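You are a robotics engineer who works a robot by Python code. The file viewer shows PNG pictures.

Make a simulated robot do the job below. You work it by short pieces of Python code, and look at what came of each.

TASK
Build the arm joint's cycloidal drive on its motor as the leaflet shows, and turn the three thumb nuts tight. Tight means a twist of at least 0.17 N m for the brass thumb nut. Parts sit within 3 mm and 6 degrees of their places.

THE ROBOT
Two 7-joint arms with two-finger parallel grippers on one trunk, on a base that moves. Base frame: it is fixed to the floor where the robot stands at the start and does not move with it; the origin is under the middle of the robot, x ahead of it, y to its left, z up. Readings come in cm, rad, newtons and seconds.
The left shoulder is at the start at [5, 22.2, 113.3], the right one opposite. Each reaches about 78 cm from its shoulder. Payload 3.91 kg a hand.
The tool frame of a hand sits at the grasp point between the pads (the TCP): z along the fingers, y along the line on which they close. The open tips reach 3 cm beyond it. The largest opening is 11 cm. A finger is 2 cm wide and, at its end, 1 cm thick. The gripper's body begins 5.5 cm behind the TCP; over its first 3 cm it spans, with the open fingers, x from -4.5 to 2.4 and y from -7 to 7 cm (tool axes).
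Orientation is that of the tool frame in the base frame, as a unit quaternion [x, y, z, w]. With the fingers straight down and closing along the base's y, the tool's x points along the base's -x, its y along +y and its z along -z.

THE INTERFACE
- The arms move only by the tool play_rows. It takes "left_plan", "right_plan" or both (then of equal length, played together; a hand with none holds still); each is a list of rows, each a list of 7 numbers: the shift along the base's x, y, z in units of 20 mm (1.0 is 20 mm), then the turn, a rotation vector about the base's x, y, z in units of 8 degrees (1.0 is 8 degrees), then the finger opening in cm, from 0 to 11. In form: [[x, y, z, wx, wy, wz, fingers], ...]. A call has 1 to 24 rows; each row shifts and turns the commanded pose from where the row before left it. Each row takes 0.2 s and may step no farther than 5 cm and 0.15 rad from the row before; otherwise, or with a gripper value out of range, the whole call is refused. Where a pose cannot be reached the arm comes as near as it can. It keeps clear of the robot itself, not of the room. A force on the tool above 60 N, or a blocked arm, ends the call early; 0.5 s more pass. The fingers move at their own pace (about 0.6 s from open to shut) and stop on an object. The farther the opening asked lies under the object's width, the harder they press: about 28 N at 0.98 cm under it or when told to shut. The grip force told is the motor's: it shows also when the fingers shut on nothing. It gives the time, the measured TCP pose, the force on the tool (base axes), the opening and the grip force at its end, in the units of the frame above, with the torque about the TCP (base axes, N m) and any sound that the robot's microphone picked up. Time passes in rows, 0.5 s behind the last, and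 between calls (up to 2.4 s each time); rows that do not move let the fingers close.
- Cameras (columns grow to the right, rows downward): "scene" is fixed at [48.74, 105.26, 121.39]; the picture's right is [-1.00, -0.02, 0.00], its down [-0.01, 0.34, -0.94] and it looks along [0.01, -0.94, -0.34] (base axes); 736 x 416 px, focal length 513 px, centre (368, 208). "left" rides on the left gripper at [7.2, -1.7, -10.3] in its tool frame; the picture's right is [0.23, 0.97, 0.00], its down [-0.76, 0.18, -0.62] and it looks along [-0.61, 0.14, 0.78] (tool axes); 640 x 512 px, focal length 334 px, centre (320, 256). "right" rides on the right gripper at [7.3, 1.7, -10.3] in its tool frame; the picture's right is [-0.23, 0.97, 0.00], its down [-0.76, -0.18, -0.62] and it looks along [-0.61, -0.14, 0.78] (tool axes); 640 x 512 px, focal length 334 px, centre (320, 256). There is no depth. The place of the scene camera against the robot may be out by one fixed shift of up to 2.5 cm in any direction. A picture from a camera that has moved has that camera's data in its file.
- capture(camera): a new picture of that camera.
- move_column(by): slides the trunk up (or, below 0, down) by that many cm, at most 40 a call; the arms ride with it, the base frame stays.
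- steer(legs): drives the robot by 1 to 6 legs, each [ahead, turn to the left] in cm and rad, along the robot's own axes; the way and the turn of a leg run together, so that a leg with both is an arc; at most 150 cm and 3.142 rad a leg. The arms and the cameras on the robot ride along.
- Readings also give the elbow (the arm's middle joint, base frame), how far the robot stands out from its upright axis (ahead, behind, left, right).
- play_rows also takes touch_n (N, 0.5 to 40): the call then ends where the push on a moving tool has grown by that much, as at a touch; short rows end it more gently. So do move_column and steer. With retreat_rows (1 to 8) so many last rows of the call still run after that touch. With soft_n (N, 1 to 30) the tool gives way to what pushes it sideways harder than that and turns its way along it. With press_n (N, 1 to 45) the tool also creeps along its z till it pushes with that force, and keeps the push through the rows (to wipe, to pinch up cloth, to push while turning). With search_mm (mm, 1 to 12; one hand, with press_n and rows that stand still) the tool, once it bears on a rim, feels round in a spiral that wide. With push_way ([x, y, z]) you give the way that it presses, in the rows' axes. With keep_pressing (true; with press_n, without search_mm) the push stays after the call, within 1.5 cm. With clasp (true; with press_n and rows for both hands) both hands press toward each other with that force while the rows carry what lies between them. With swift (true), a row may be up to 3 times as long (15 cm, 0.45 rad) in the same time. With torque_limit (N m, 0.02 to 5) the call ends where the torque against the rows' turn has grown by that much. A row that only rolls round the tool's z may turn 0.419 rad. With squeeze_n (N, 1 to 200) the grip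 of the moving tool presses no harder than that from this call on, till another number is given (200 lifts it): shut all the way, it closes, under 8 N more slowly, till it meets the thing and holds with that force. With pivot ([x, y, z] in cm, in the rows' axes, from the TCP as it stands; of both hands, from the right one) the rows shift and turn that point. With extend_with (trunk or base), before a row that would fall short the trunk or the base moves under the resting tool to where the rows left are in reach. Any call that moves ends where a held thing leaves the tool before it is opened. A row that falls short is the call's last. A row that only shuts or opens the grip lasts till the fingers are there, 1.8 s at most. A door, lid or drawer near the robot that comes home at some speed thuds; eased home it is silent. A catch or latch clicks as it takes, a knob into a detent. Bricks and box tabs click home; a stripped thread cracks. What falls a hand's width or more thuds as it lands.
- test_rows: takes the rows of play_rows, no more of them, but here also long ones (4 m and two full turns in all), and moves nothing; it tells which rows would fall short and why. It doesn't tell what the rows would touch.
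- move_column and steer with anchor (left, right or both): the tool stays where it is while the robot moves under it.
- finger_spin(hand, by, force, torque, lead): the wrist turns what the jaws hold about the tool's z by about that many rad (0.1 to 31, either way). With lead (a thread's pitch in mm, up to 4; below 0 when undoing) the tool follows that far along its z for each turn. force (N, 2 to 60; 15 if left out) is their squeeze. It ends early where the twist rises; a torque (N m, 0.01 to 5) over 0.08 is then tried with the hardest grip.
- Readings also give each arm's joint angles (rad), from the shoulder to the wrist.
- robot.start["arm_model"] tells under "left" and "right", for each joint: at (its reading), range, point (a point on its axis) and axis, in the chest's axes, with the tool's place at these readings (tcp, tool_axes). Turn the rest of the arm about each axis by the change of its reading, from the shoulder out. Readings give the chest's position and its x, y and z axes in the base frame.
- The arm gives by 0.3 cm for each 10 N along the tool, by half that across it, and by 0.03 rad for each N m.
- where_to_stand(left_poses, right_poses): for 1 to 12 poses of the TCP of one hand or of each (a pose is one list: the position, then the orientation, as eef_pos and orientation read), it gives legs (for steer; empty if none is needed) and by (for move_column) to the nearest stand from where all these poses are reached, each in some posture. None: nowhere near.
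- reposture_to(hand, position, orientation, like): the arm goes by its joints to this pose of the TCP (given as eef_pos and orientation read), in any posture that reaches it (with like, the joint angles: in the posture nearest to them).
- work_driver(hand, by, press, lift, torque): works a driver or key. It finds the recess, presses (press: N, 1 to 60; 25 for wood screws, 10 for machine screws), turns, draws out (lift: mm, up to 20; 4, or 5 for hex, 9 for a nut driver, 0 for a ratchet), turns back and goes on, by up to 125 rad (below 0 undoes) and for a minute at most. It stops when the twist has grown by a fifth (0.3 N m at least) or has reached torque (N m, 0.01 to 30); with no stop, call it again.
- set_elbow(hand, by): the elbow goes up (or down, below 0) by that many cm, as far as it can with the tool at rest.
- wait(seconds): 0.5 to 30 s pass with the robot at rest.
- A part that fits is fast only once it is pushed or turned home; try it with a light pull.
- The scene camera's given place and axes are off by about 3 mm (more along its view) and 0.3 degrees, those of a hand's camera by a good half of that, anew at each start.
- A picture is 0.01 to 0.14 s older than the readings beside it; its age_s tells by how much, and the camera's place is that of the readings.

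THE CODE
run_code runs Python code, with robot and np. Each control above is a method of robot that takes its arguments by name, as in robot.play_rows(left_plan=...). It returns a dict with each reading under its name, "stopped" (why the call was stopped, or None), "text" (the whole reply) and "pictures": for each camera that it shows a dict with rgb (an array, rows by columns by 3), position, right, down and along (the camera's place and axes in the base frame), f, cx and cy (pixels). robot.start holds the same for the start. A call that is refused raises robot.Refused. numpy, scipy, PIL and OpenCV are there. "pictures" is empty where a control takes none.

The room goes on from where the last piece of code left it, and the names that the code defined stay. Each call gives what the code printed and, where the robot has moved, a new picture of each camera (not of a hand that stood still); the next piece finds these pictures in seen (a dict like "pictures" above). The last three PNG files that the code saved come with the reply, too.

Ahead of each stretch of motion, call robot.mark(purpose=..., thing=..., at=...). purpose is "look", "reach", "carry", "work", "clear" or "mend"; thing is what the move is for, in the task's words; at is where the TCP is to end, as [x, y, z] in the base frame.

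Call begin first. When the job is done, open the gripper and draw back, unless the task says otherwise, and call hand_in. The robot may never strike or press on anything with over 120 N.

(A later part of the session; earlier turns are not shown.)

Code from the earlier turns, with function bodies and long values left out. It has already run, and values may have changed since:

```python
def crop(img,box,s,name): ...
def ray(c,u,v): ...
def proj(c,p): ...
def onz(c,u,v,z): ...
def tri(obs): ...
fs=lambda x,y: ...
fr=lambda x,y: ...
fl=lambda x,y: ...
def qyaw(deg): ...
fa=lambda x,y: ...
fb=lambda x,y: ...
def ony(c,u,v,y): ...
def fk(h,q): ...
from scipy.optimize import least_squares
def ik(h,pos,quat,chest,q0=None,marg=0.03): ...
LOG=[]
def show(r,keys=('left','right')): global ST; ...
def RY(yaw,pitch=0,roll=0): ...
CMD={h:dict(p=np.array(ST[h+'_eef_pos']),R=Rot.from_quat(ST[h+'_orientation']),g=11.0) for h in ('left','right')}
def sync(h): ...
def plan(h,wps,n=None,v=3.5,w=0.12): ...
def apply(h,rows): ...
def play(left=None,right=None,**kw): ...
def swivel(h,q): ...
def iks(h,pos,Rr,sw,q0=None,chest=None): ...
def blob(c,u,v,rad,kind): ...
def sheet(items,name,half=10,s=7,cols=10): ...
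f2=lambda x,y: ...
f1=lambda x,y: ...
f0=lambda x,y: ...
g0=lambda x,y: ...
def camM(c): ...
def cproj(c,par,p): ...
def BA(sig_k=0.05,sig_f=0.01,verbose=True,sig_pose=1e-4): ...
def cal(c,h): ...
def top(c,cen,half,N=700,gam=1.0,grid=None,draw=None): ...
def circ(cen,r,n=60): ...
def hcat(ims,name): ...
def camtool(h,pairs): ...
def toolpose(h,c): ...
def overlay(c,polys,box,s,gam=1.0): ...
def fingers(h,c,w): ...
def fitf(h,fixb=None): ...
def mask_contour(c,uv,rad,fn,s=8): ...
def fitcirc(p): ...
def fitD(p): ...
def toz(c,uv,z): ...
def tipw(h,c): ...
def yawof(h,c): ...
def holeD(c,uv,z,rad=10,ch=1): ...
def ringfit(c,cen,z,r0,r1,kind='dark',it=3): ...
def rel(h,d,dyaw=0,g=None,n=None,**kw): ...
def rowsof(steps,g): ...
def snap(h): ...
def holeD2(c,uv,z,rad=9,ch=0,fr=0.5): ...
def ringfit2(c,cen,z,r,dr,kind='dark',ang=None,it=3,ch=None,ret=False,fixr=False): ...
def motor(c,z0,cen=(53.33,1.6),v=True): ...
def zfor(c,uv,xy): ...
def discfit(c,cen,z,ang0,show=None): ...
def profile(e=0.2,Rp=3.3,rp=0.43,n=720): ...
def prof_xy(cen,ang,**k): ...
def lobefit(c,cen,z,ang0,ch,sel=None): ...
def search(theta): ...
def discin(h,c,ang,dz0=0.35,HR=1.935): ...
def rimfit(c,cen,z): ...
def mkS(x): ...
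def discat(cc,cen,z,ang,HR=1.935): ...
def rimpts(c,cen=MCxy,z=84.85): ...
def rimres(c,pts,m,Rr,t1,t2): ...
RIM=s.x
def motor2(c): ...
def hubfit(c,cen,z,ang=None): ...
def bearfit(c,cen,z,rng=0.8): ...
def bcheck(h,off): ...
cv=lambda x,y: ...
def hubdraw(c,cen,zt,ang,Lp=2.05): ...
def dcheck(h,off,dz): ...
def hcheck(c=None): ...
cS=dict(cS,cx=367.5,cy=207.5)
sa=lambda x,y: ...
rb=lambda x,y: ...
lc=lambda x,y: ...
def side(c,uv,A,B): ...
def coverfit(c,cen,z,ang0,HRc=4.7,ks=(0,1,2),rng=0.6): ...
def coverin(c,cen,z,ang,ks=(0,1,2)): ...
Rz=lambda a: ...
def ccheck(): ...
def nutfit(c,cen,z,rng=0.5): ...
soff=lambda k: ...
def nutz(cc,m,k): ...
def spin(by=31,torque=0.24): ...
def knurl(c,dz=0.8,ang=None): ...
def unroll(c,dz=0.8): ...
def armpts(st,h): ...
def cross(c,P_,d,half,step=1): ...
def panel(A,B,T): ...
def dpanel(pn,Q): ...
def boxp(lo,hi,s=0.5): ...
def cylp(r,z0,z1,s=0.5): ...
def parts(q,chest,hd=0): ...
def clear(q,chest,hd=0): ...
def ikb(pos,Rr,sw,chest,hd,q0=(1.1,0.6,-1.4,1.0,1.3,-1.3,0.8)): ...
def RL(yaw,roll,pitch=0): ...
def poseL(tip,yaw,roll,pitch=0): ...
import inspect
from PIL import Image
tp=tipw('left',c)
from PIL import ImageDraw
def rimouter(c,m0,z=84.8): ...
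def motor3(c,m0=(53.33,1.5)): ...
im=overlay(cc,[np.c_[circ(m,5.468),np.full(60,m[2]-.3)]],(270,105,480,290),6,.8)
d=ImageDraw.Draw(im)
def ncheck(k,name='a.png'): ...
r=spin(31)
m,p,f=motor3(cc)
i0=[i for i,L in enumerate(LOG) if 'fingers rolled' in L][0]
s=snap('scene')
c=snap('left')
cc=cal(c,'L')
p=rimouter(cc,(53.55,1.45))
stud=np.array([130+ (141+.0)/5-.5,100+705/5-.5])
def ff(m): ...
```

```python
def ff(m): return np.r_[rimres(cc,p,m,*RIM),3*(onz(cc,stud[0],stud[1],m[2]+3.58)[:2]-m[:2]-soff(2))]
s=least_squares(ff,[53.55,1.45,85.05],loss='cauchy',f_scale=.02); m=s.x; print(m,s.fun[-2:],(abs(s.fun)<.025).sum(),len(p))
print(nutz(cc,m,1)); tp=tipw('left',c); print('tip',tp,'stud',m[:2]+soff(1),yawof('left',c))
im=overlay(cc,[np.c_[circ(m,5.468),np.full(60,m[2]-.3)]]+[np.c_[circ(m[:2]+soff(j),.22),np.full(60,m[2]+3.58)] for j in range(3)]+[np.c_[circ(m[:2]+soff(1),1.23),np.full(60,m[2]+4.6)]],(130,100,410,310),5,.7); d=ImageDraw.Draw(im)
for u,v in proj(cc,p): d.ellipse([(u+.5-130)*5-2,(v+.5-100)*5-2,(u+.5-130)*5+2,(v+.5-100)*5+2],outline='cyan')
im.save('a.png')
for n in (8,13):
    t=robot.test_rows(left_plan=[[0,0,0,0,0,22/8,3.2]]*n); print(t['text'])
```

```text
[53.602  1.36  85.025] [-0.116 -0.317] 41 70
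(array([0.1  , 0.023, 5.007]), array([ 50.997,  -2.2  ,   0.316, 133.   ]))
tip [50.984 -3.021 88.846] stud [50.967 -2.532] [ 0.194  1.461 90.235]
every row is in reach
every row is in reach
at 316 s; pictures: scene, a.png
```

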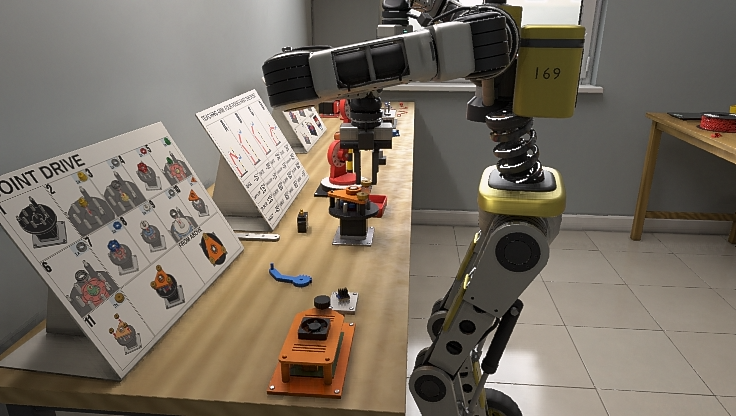

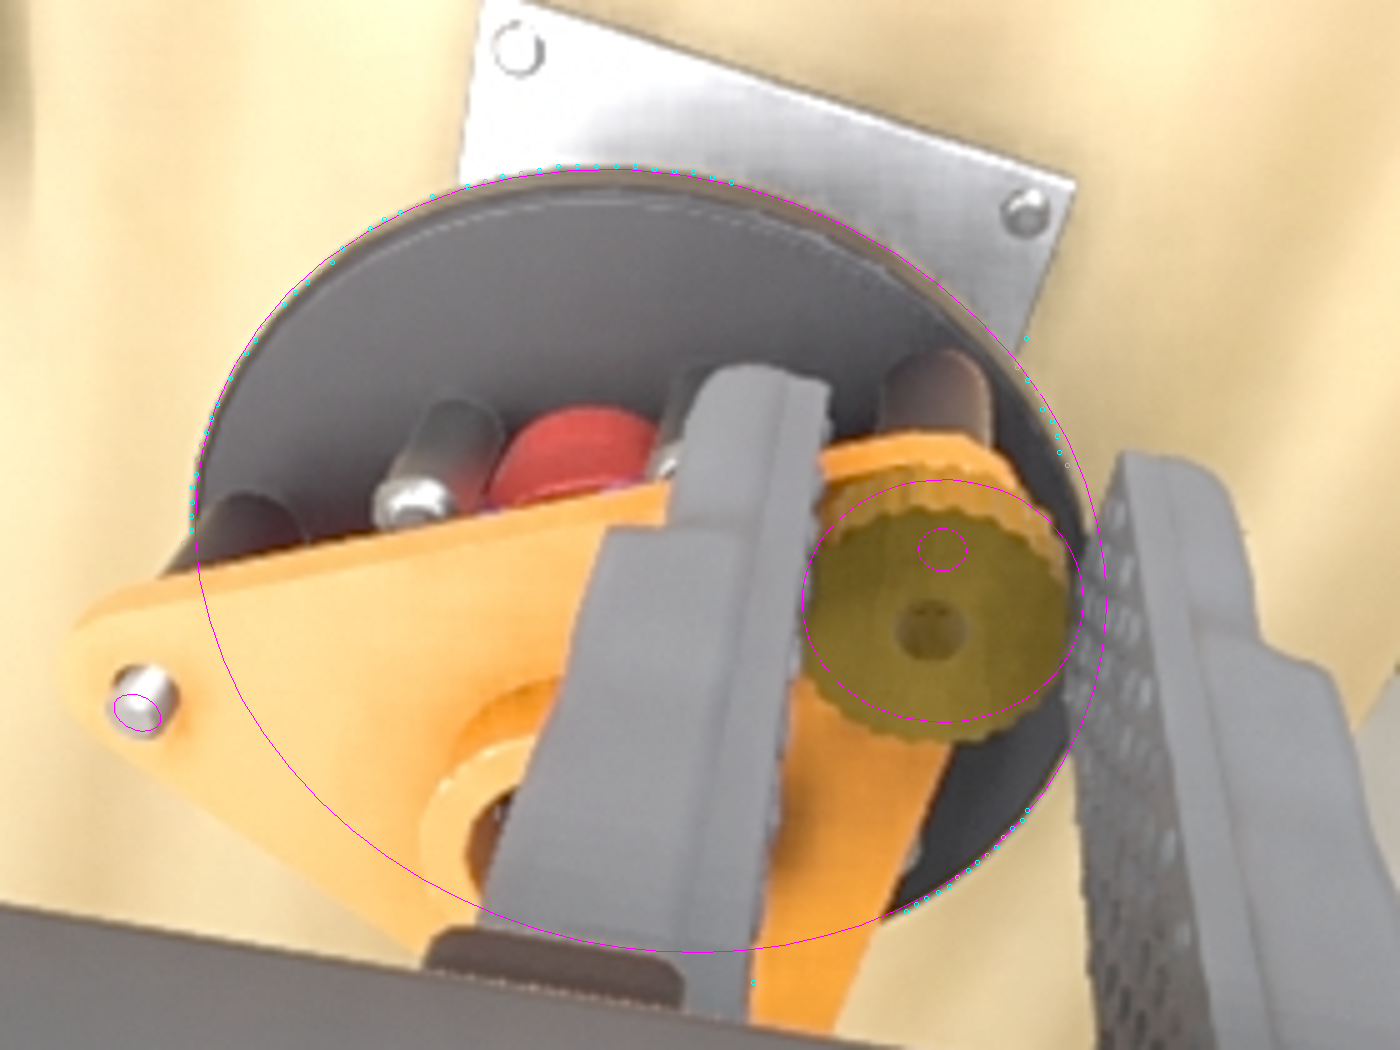

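```python
S=np.mean([snap('scene')['rgb'].astype(np.float32) for i in range(6)],0)
cs=dict(cS,rgb=S.astype(np.uint8))
M0=np.array([53.33,1.6]); 
pl=[np.c_[circ(M0,5.468),np.full(60,85.05-.3)]]
for j,h in ((0,4.5),(1,4.5)): pl+= [np.c_[circ(M0+soff(j),1.2),np.full(60,85.05+h)],np.c_[circ(M0+soff(j),.3),np.full(60,85.05+h)]]
pl+=[np.c_[circ(M0+soff(2),.22),np.full(60,85.05+3.58)]]
a=overlay(cs,pl,(322,170,386,222),16,.7); a.save('a.png')
overlay(cs,[],(322,170,386,222),16,.7).save('b.png')
```

```text
at 316 s; pictures: a.png, b.png
```

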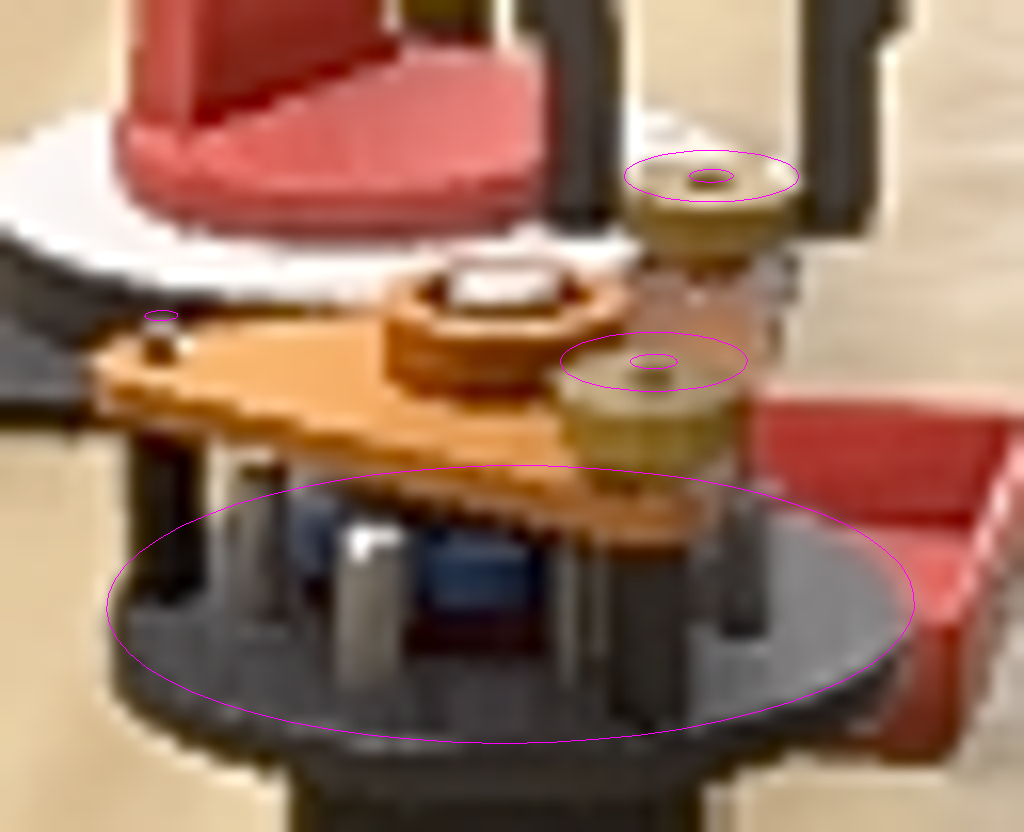

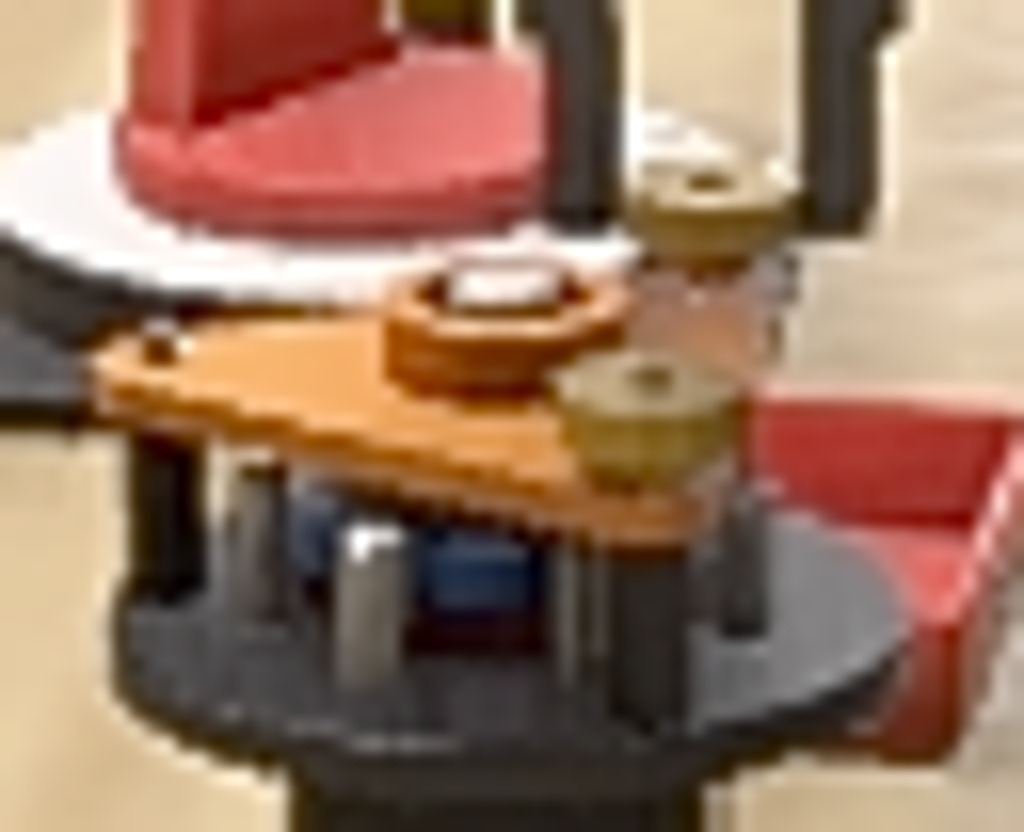

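```python
robot.mark(purpose='mend',thing='second brass thumb nut',at=[50.72,-2.28,93.0])
sync('left'); CMD['left']['g']=3.3
p0=CMD['left']['p'].copy(); R0=CMD['left']['R']
rows=[[0,0,0,0,0,0,3.3],[0,0,0.3,0,0,0,3.3]]
lev=(RY(90)*R0.inv()).as_rotvec(degrees=True)/8; d=np.array([50.72,-2.28,93.0])-p0-[0,0,0.6]
rows.append([*(d/2),*lev,3.3])
rows+=[[0,0,0,0,0,a/8,3.3] for a in [12,21,23,23,23,23,23,23,23,23,22,19,12]]
rows=[[float(x) for x in r_] for r_ in rows]
r=play(left=rows)
c=snap('left'); cc=cal(c,'L'); m,p,f=motor3(cc); print(m,len(p),motor2(cc),nutz(cc,m,1),nutz(cc,m,0),'tip',tipw('left',c),m[:2]+soff(1))
overlay(cc,[np.c_[circ(m,5.468),np.full(60,m[2]-.3)]]+[np.c_[circ(m[:2]+soff(j),rr),np.full(60,m[2]+4.6)] for j in (0,1) for rr in (.31,1.23)],(250,100,530,310),5,.7).save('a.png')
```

```text
t 319.5 stopped: None
left [50.71, -2.35, 93.08] rot [-0.115  0.     0.229] F [-0.1, -0.3, 0.5] M [0.0, 0.01, -0.03] w 3.32 gf 0.2 el [59.11, 25.17, 107.83] q [1.122, 0.466, -1.433, 2.218, 1.206, -1.747, 1.96]
["left joints allow a turn about the tool's z of: [5.061, -1.047]"]
[53.261  1.405 85.16 ] 55 [53.398  1.522 85.094] (array([-0.013,  0.056,  4.939]), array([ 50.85 ,  -2.377,   0.296, 144.   ])) (array([ 0.032, -0.026,  4.562]), array([ 51.275,   5.651,   0.301, 142.   ])) tip [50.704 -2.365 90.152] [50.626 -2.487]
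at 320 s; pictures: scene, left, a.png
```

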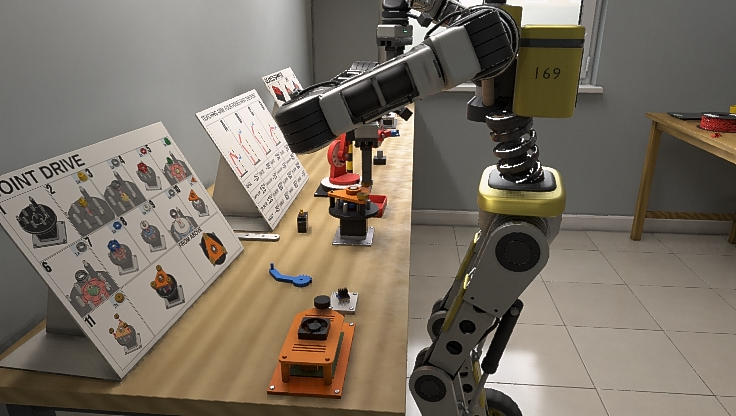

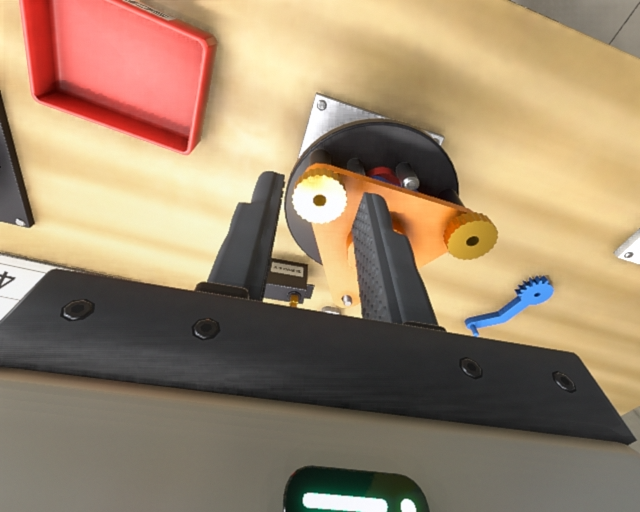

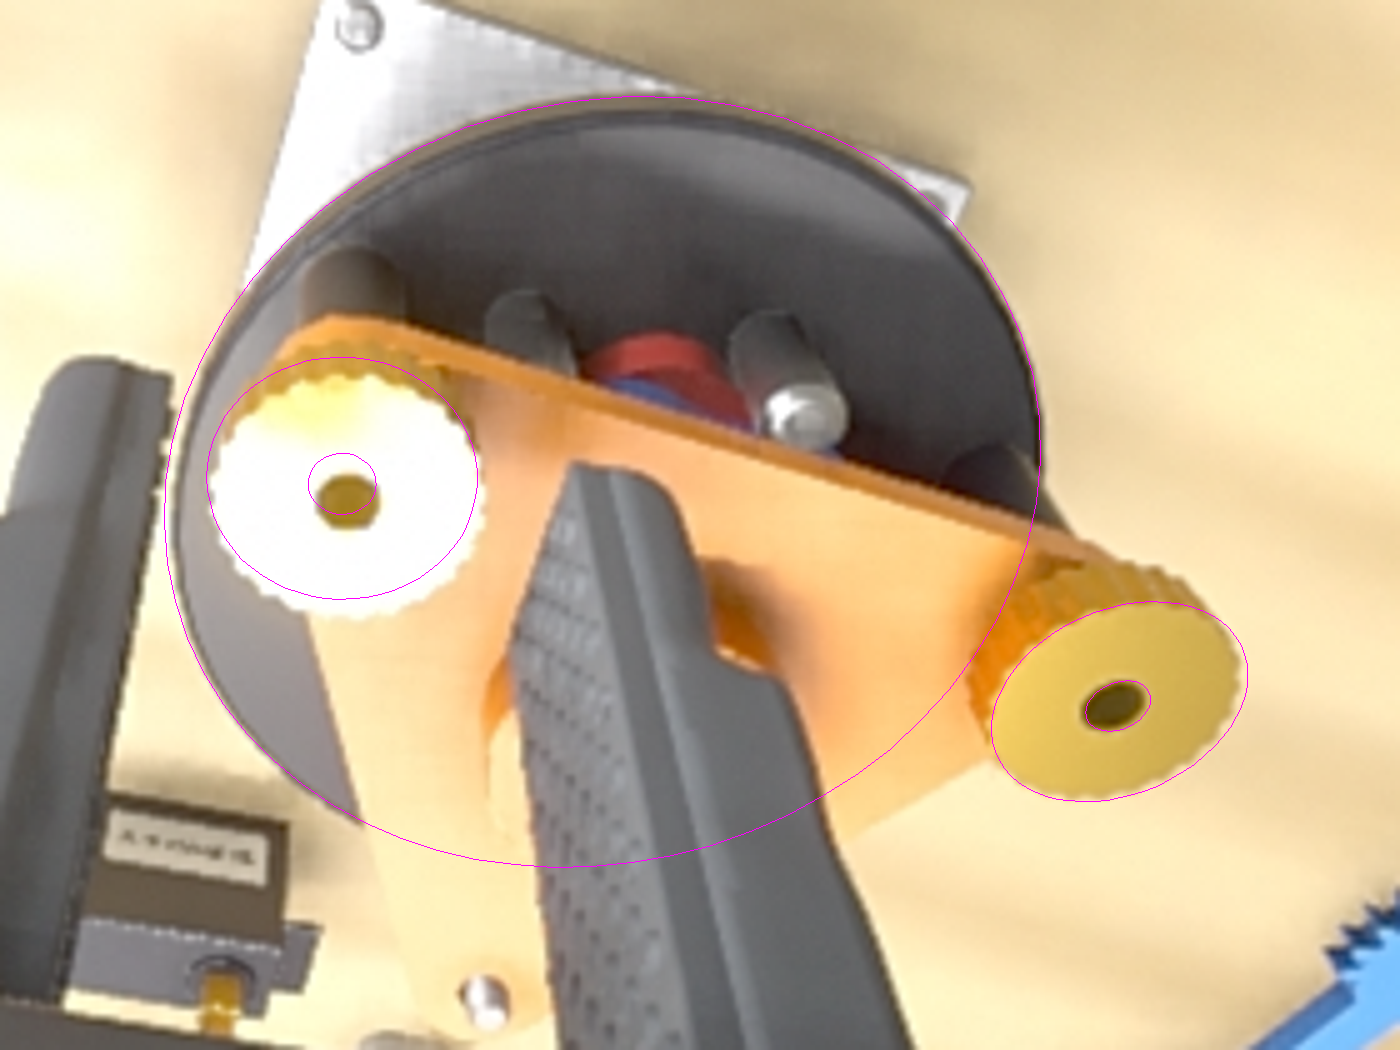

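```python
robot.mark(purpose='work',thing='second brass thumb nut',at=[50.68,-2.4,91.6])
r=play(left=rowsof([(-0.05,-0.09,-0.5),(0,0,-0.45),(0,0,-0.05)],3.3)+[[0]*6+[0.]])
c,cc,m,need=ncheck(1); print(nutz(cc,m,1),nutz(cc,m,0))
```

```text
t 320.8 stopped: None
left [50.64, -2.31, 92.21] rot [ 0.114 -0.115  0.229] F [0.5, 3.0, 0.3] M [0.07, -0.06, 0.04] w 2.4 gf 28.3 el [59.38, 25.02, 107.3] q [1.107, 0.466, -1.452, 2.204, 1.178, -1.735, 1.948]
["left joints allow a turn about the tool's z of: [5.061, -1.222]"]
motor [53.375  1.399 85.142] 55 m2 [53.377  1.405 85.11 ] nut [ 50.772  -2.411   0.298 144.   ] need [-0.032 -0.083] nut top above plate 4.776 yaw [ 0.086 -0.203  0.165]
(array([-0.017,  0.072,  4.859]), array([ 50.931,  -2.372,   0.305, 144.   ])) (array([ 0.039, -0.031,  4.582]), array([ 51.411,   5.658,   0.308, 143.   ]))
at 321 s; pictures: scene, left, a.png
```

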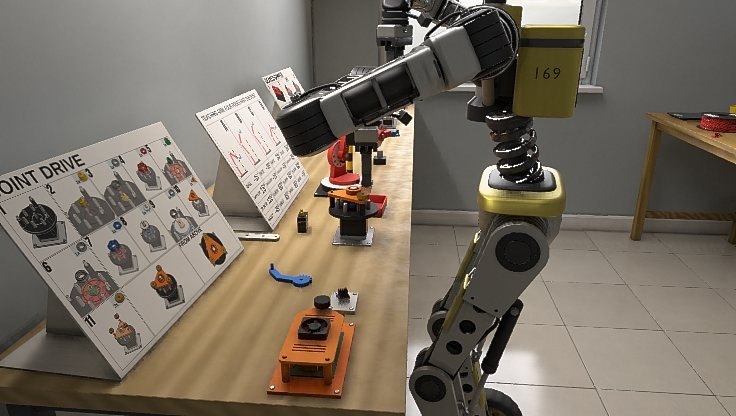

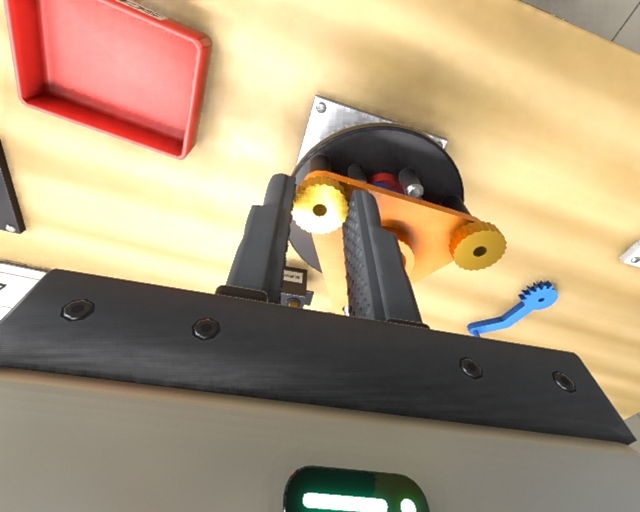

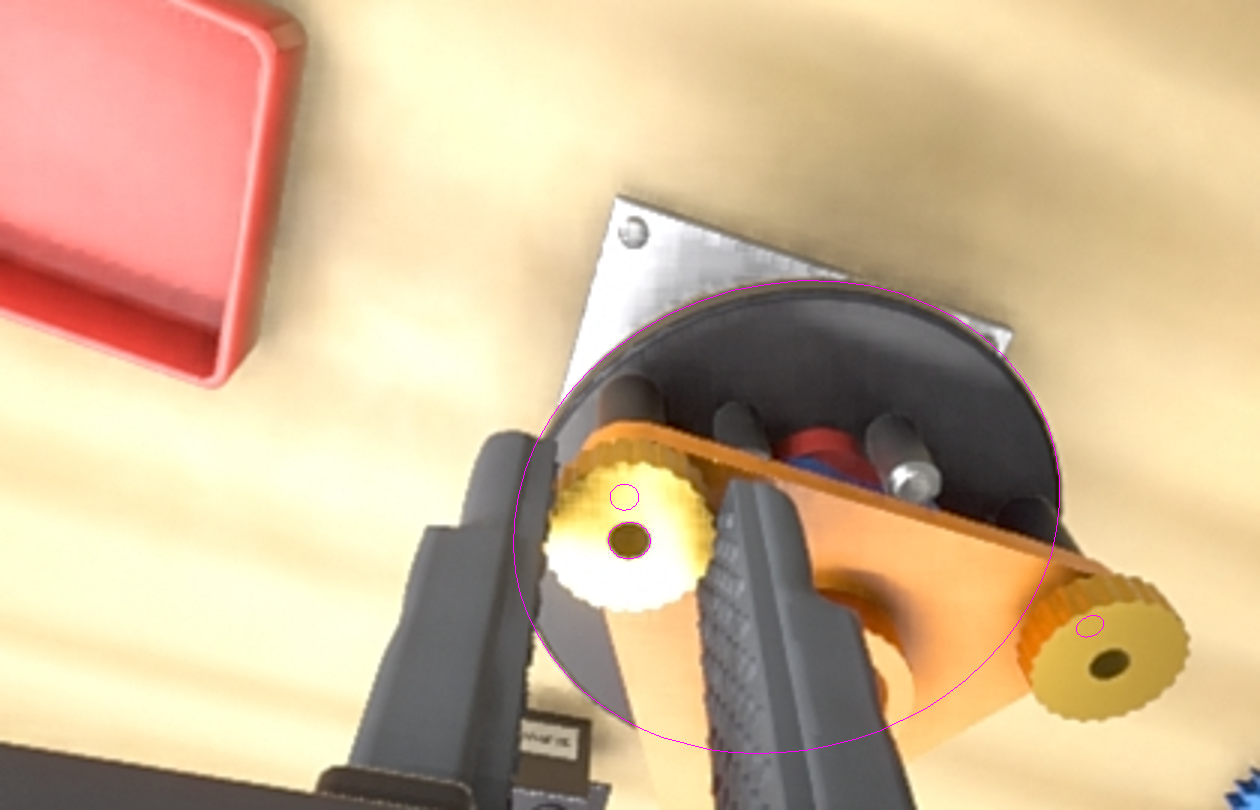

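```python
rows=[[0,0.02,0,0,0,0,0],[0,0,0,0,0,0,0]]+[[0,0,0,0,0,-a/8,0] for a in [12,20,22,22,22,22,22,22,22,22,20,12]]+[[0]*7]*2
r=play(left=rows,press_n=5,torque_limit=0.15)
c=snap('left'); cc=cal(c,'L'); m,p,f=motor3(cc); print(m,len(p),motor2(cc),nutz(cc,m,1),nutz(cc,m,0),'tip',tipw('left',c),m[:2]+soff(1))
overlay(cc,[np.c_[circ(m,5.468),np.full(60,m[2]-.3)]]+[np.c_[circ(m[:2]+soff(j),rr),np.full(60,m[2]+4.7)] for j in (0,1) for rr in (.31,1.23)],(130,60,410,310),5,.7).save('a.png')
```

```text
t 324.3 stopped: None
left [50.84, -2.19, 92.05] rot [ -0.313   0.085 120.411] F [2.8, 1.1, 5.2] M [0.03, 0.01, 0.03] w 2.4 gf 28.3 el [62.05, 23.84, 115.99] q [1.461, 0.45, -1.787, 2.203, 1.328, -1.422, -2.138]
["left joints allow a turn about the tool's z of: [0.873, -5.411]"]
[53.638  1.502 85.122] 76 [53.65   1.523 85.076] (array([0.03 , 0.028, 3.056]), array([51.544, -2.904,  0.326, 63.   ])) (array([-0.443, -0.164,  4.173]), array([51.264,  5.234,  0.287, 85.   ])) tip [51.005 -2.252 89.122] [51.003 -2.39 ]
at 324 s; pictures: scene, left, a.png
```

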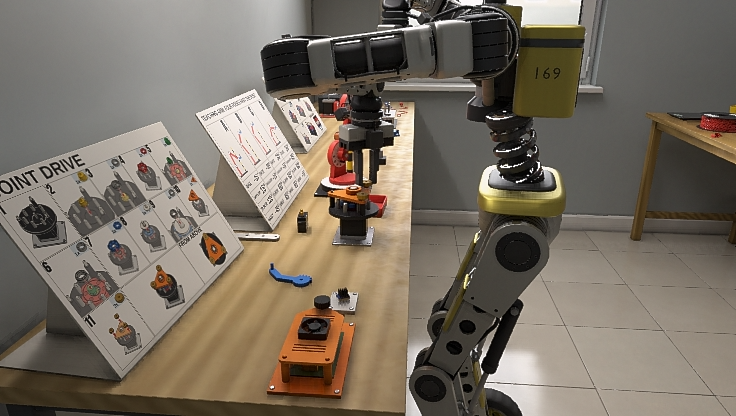

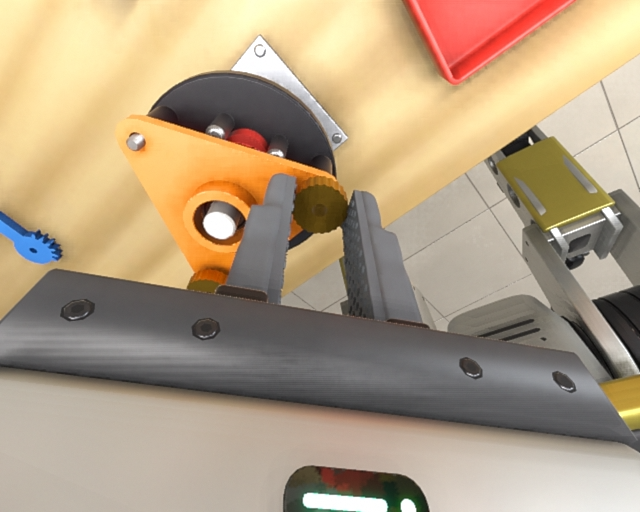

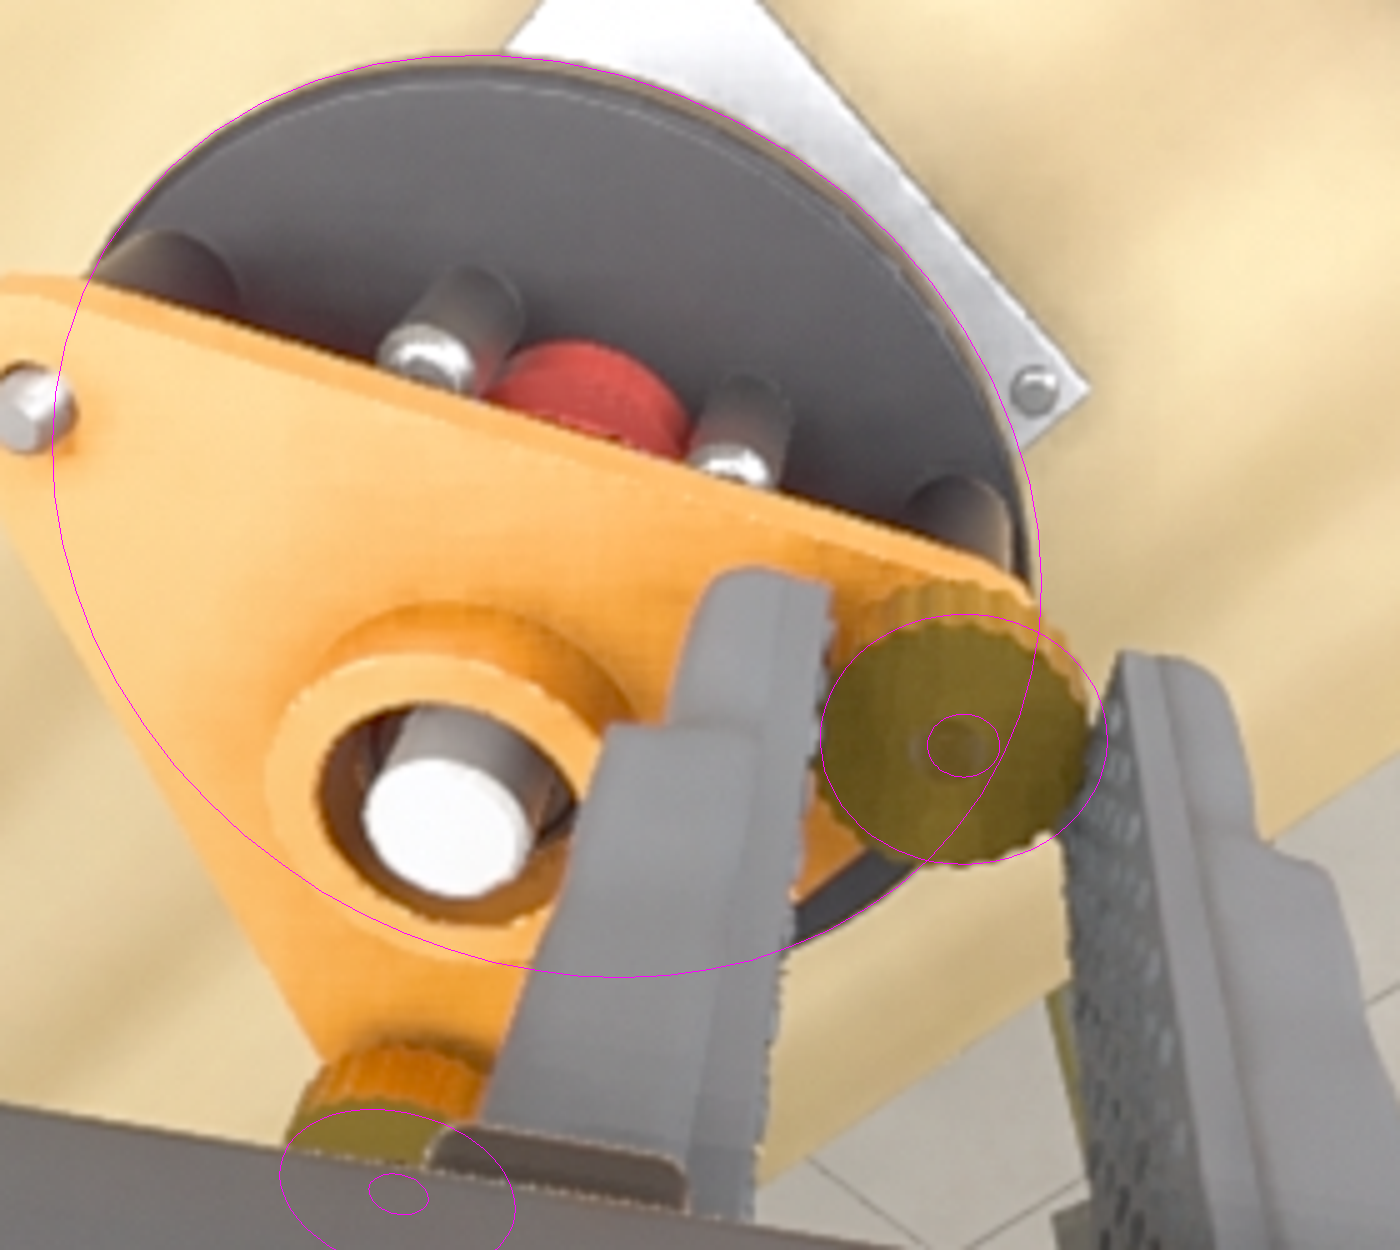

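```python
r=play(left=rowsof([(0,0,0.15),(0,0,0.15),(0,0,0),(0,0,0),(0,0,0)],0))
c=snap('left'); cc=cal(c,'L'); m,p,f=motor3(cc); tp=tipw('left',c); print(m,len(p),'tip',tp,tp[2]-m[2])
overlay(cc,[np.c_[circ(m,5.468),np.full(60,m[2]-.3)]]+[np.c_[circ(m[:2]+soff(j),rr),np.full(60,m[2]+4.7)] for j in (0,1) for rr in (.31,1.23)],(130,60,410,310),5,.7).save('a.png')
```

```text
t 325.4 stopped: None
left [50.84, -2.19, 92.05] rot [ -0.313   0.085 120.411] F [1.8, -0.4, -0.5] M [-0.05, -0.06, 0.01] w 2.4 gf 28.0 el [62.05, 23.84, 115.99] q [1.461, 0.45, -1.787, 2.204, 1.328, -1.422, -2.136]
["left joints allow a turn about the tool's z of: [0.873, -5.411]"]
[53.635  1.506 85.12 ] 77 tip [51.007 -2.256 89.128] 4.007667526001114
at 325 s; pictures: scene, a.png
```

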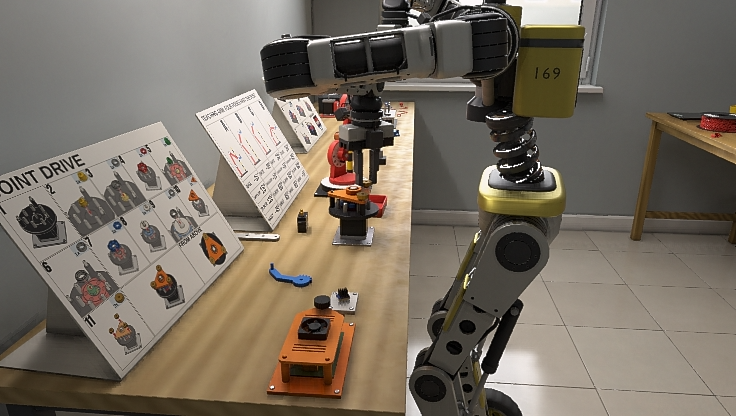

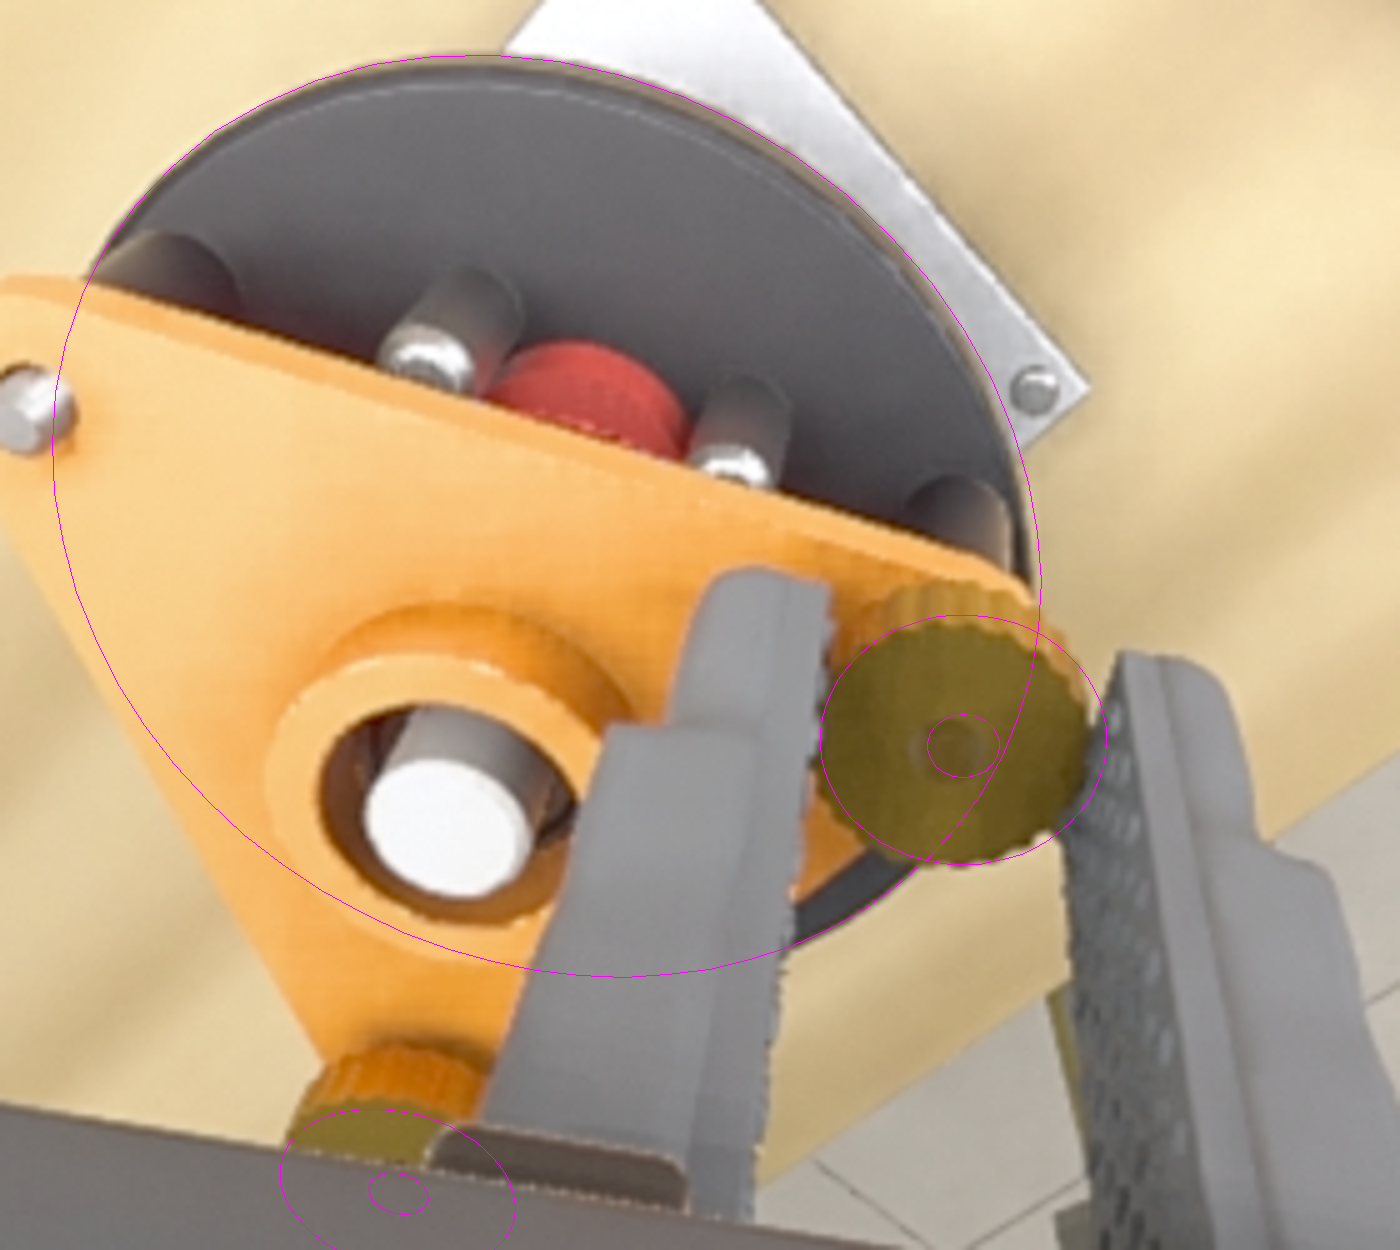

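```python
r=play(left=rowsof([(0,0,0.2),(0,0,0),(0,0,0),(0,0,0)],0))
c=snap('left'); cc=cal(c,'L'); m,p,f=motor3(cc); tp=tipw('left',c); print(m,len(p),'tip',tp,tp[2]-m[2])
overlay(cc,[np.c_[circ(m,5.468),np.full(60,m[2]-.3)]]+[np.c_[circ(m[:2]+soff(j),rr),np.full(60,m[2]+4.7)] for j in (0,1) for rr in (.31,1.23)],(130,60,410,310),5,.7).save('a.png')
```

```text
t 326.3 stopped: None
left [50.84, -2.2, 92.05] rot [ -0.313   0.085 120.411] F [3.4, 1.7, -6.5] M [-0.05, -0.04, -0.04] w 2.4 gf 27.8 el [62.05, 23.96, 115.98] q [1.463, 0.447, -1.787, 2.203, 1.332, -1.424, -2.136]
["left joints allow a turn about the tool's z of: [0.873, -5.236]"]
[53.57   1.562 84.98 ] 77 tip [50.946 -2.197 89.02 ] 4.039751421462711
at 326 s; pictures: scene, a.png
```

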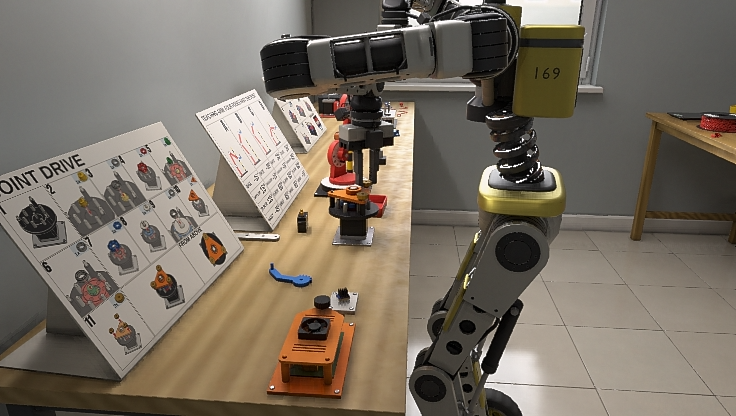

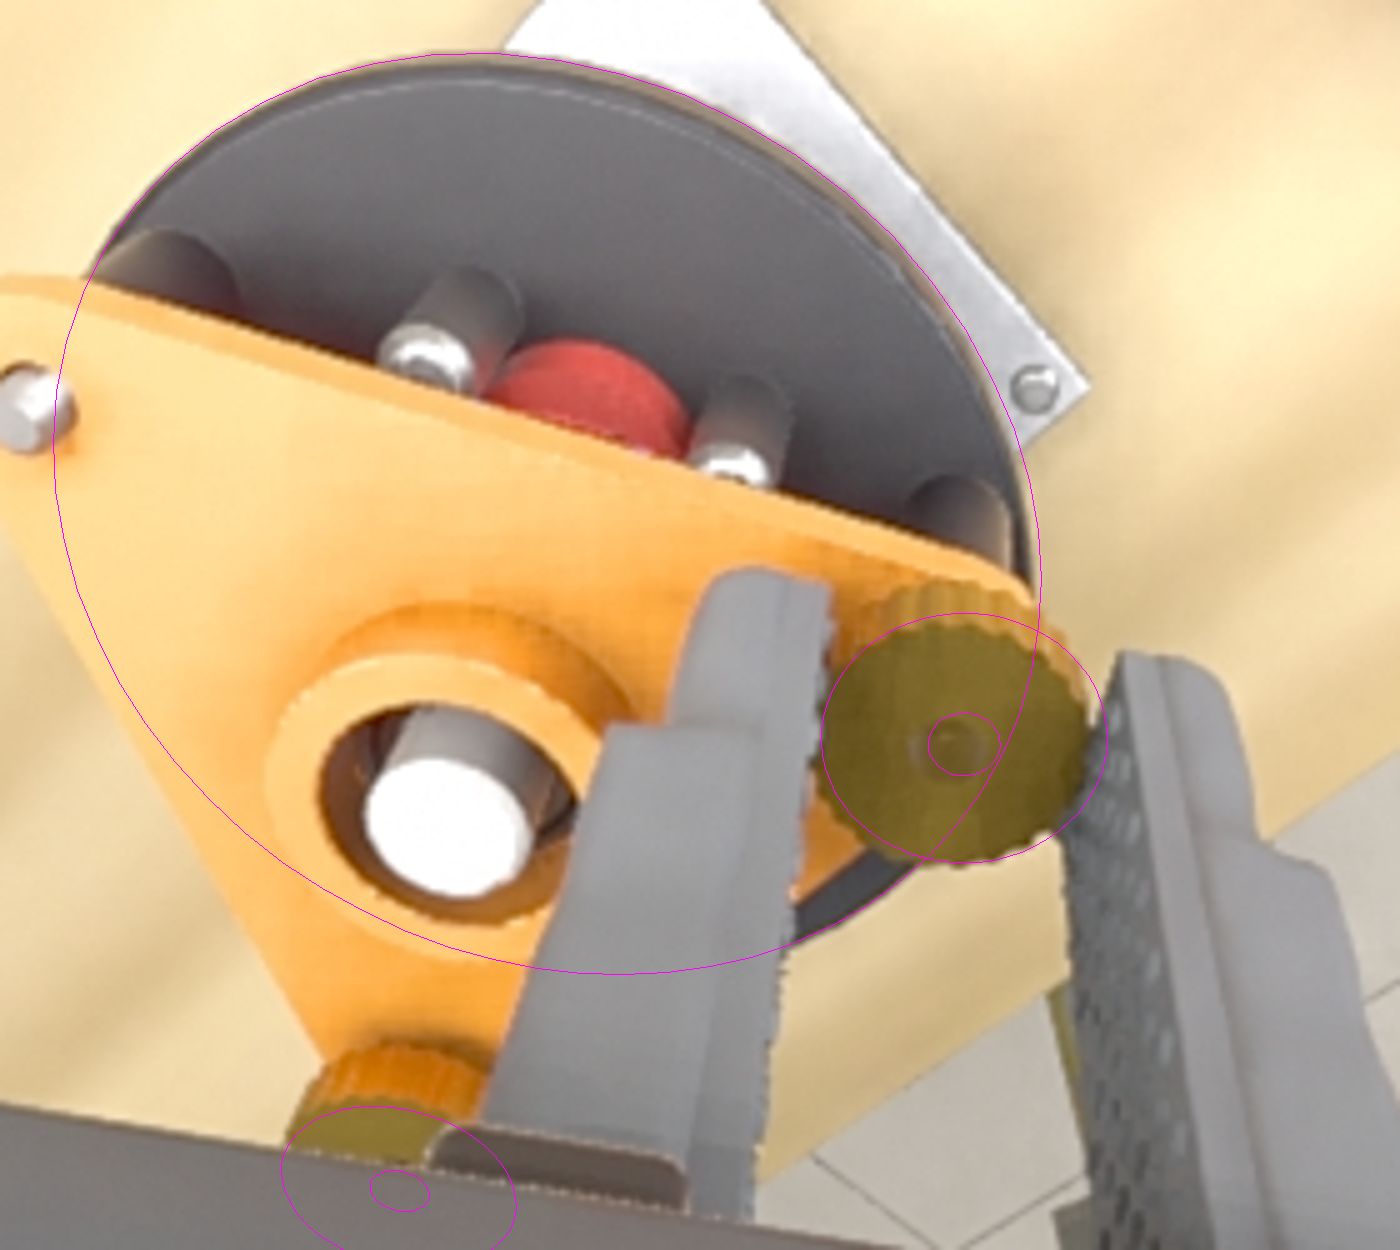

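```python
ANG=[12,20,22,22,22,22,22,22,22,22,20,12]
def back(dxyz=(0,0,0),ang=ANG):
    return play(left=[[dxyz[0]/2,dxyz[1]/2,dxyz[2]/2,0,0,0,3.3]]+[[0,0,0,0,0,a/8,3.3] for a in ang]+[[0]*7])
def stroke(tl=0.15,ang=ANG):
    return play(left=[[0,0,-a/360*0.1/2,0,0,-a/8,0] for a in ang],torque_limit=tl)
r=back((0.03,0,-0.25))
r=stroke()
for i in range(3):
    if r['stopped'] or abs(r['left_force'][2])>8 or np.hypot(*r['left_force'][:2])>7 or abs(r['left_moment'][2])>0.1: break
    r=back(); r=stroke()
```

```text
t 329.8 stopped: None
left [50.78, -2.36, 92.18] rot [ 0.229 -0.001  0.344] F [-0.1, 2.8, 0.4] M [0.15, -0.03, 0.02] w 2.37 gf 28.0 el [59.05, 24.89, 106.64] q [1.073, 0.463, -1.424, 2.201, 1.159, -1.761, 1.936]
["left joints allow a turn about the tool's z of: [5.061, -1.222]"]
t 332.6 stopped: None
left [50.74, -2.27, 91.91] rot [ -0.141  -0.214 120.155] F [0.4, 2.6, -0.3] M [0.01, 0.0, 0.05] w 2.37 gf 28.3 el [62.31, 23.54, 115.93] q [1.466, 0.449, -1.794, 2.199, 1.333, -1.417, -2.142]
["left joints allow a turn about the tool's z of: [0.873, -5.411]"]
t 336.3 stopped: None
left [50.81, -2.33, 91.97] rot [ 0.229 -0.116  0.458] F [0.8, 3.0, -0.2] M [0.04, 0.0, 0.01] w 2.33 gf 27.8 el [59.13, 25.15, 106.79] q [1.077, 0.464, -1.429, 2.204, 1.159, -1.756, 1.941]
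["left joints allow a turn about the tool's z of: [5.061, -1.222]"]
t 339.1 stopped: None
left [50.81, -2.33, 92.0] rot [ -0.313   0.085 120.254] F [2.2, 3.3, 4.1] M [-0.01, 0.01, 0.04] w 2.35 gf 27.8 el [61.95, 23.35, 116.29] q [1.491, 0.445, -1.808, 2.204, 1.346, -1.401, -2.131]
["left joints allow a turn about the tool's z of: [0.873, -5.411]"]
t 343.8 stopped: None
left [50.67, -2.26, 91.87] rot [0.115 0.114 0.344] F [-1.0, 2.3, 0.1] M [0.09, 0.01, -0.04] w 2.39 gf 27.8 el [59.29, 25.06, 106.75] q [1.098, 0.464, -1.443, 2.201, 1.176, -1.744, 1.946]
["left joints allow a turn about the tool's z of: [5.061, -1.222]"]
t 346.2 stopped: stopped in row 8 (left hand): the torque grew by the amount asked; the commanded pose is now the measured one
left [50.68, -2.36, 91.85] rot [  -0.168   -0.194 -151.51 ] F [0.0, 0.3, -1.1] M [0.04, 0.04, -0.07] w 2.37 gf 28.3 el [61.67, 24.52, 113.42] q [1.374, 0.464, -1.698, 2.203, 1.306, -1.504, -0.621]
["left joints allow a turn about the tool's z of: [2.443, -3.84]", 'stopped in row 8 (left hand): the torque grew by the amount asked; the commanded pose is now the measured one']
at 346 s; pictures: scene, left
```

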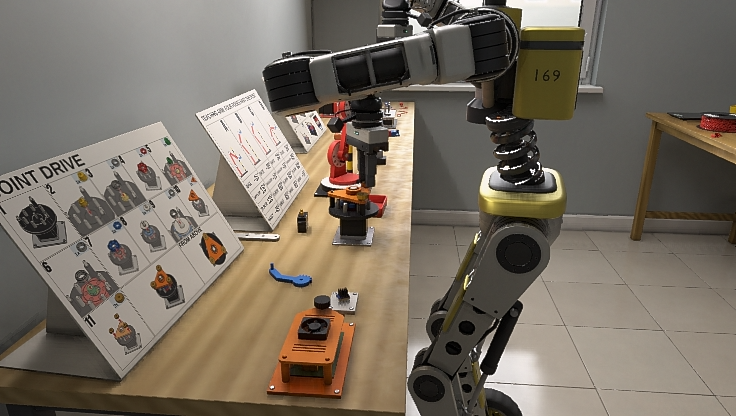

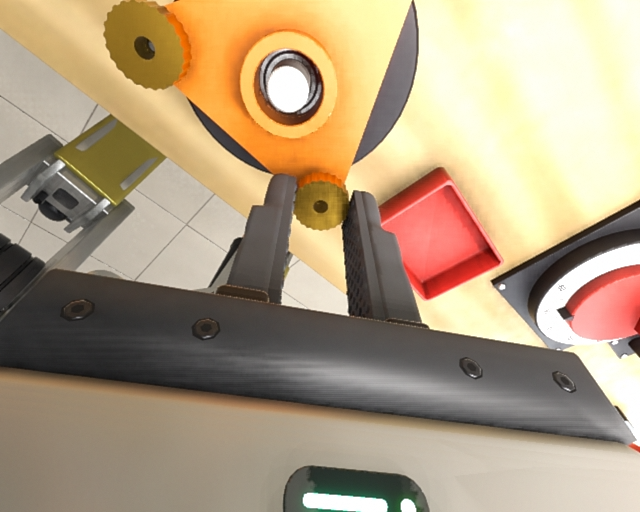

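```python
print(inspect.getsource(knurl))
c0=snap('left'); 
r=play(left=[[0,0,0,0,0,-a/8,0] for a in [3,5,5,5,5,5,5,4,3]]+[[0]*7]*3,torque_limit=0.3)
c1=snap('left')
hcat([overlay(cal(k_,'L'),[],(280,160,360,245),8,.7) for k_ in (c0,c1)]).save('a.png')
```

```text
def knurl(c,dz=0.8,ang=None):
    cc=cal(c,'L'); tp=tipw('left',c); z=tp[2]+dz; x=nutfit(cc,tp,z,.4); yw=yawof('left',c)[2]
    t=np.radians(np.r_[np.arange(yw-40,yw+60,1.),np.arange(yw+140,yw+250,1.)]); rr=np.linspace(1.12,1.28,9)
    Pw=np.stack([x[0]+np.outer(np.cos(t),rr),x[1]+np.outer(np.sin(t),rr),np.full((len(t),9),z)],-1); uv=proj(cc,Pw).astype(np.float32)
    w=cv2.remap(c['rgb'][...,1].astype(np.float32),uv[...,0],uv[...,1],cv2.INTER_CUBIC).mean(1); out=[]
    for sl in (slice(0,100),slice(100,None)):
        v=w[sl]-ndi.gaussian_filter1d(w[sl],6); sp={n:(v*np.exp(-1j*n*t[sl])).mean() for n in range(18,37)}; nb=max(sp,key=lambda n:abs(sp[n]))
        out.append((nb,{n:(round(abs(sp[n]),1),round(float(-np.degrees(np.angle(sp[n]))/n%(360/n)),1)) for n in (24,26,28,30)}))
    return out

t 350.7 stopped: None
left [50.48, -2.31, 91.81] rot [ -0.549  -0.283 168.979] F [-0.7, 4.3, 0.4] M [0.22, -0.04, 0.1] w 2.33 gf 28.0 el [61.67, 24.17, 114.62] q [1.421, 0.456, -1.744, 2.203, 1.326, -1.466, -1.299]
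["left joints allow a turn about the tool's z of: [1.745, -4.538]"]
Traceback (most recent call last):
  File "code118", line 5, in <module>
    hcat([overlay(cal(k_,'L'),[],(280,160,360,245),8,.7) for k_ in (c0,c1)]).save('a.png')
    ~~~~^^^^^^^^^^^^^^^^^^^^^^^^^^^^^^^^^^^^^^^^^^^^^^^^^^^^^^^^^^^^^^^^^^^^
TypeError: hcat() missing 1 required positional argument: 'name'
at 351 s; pictures: scene, left
```

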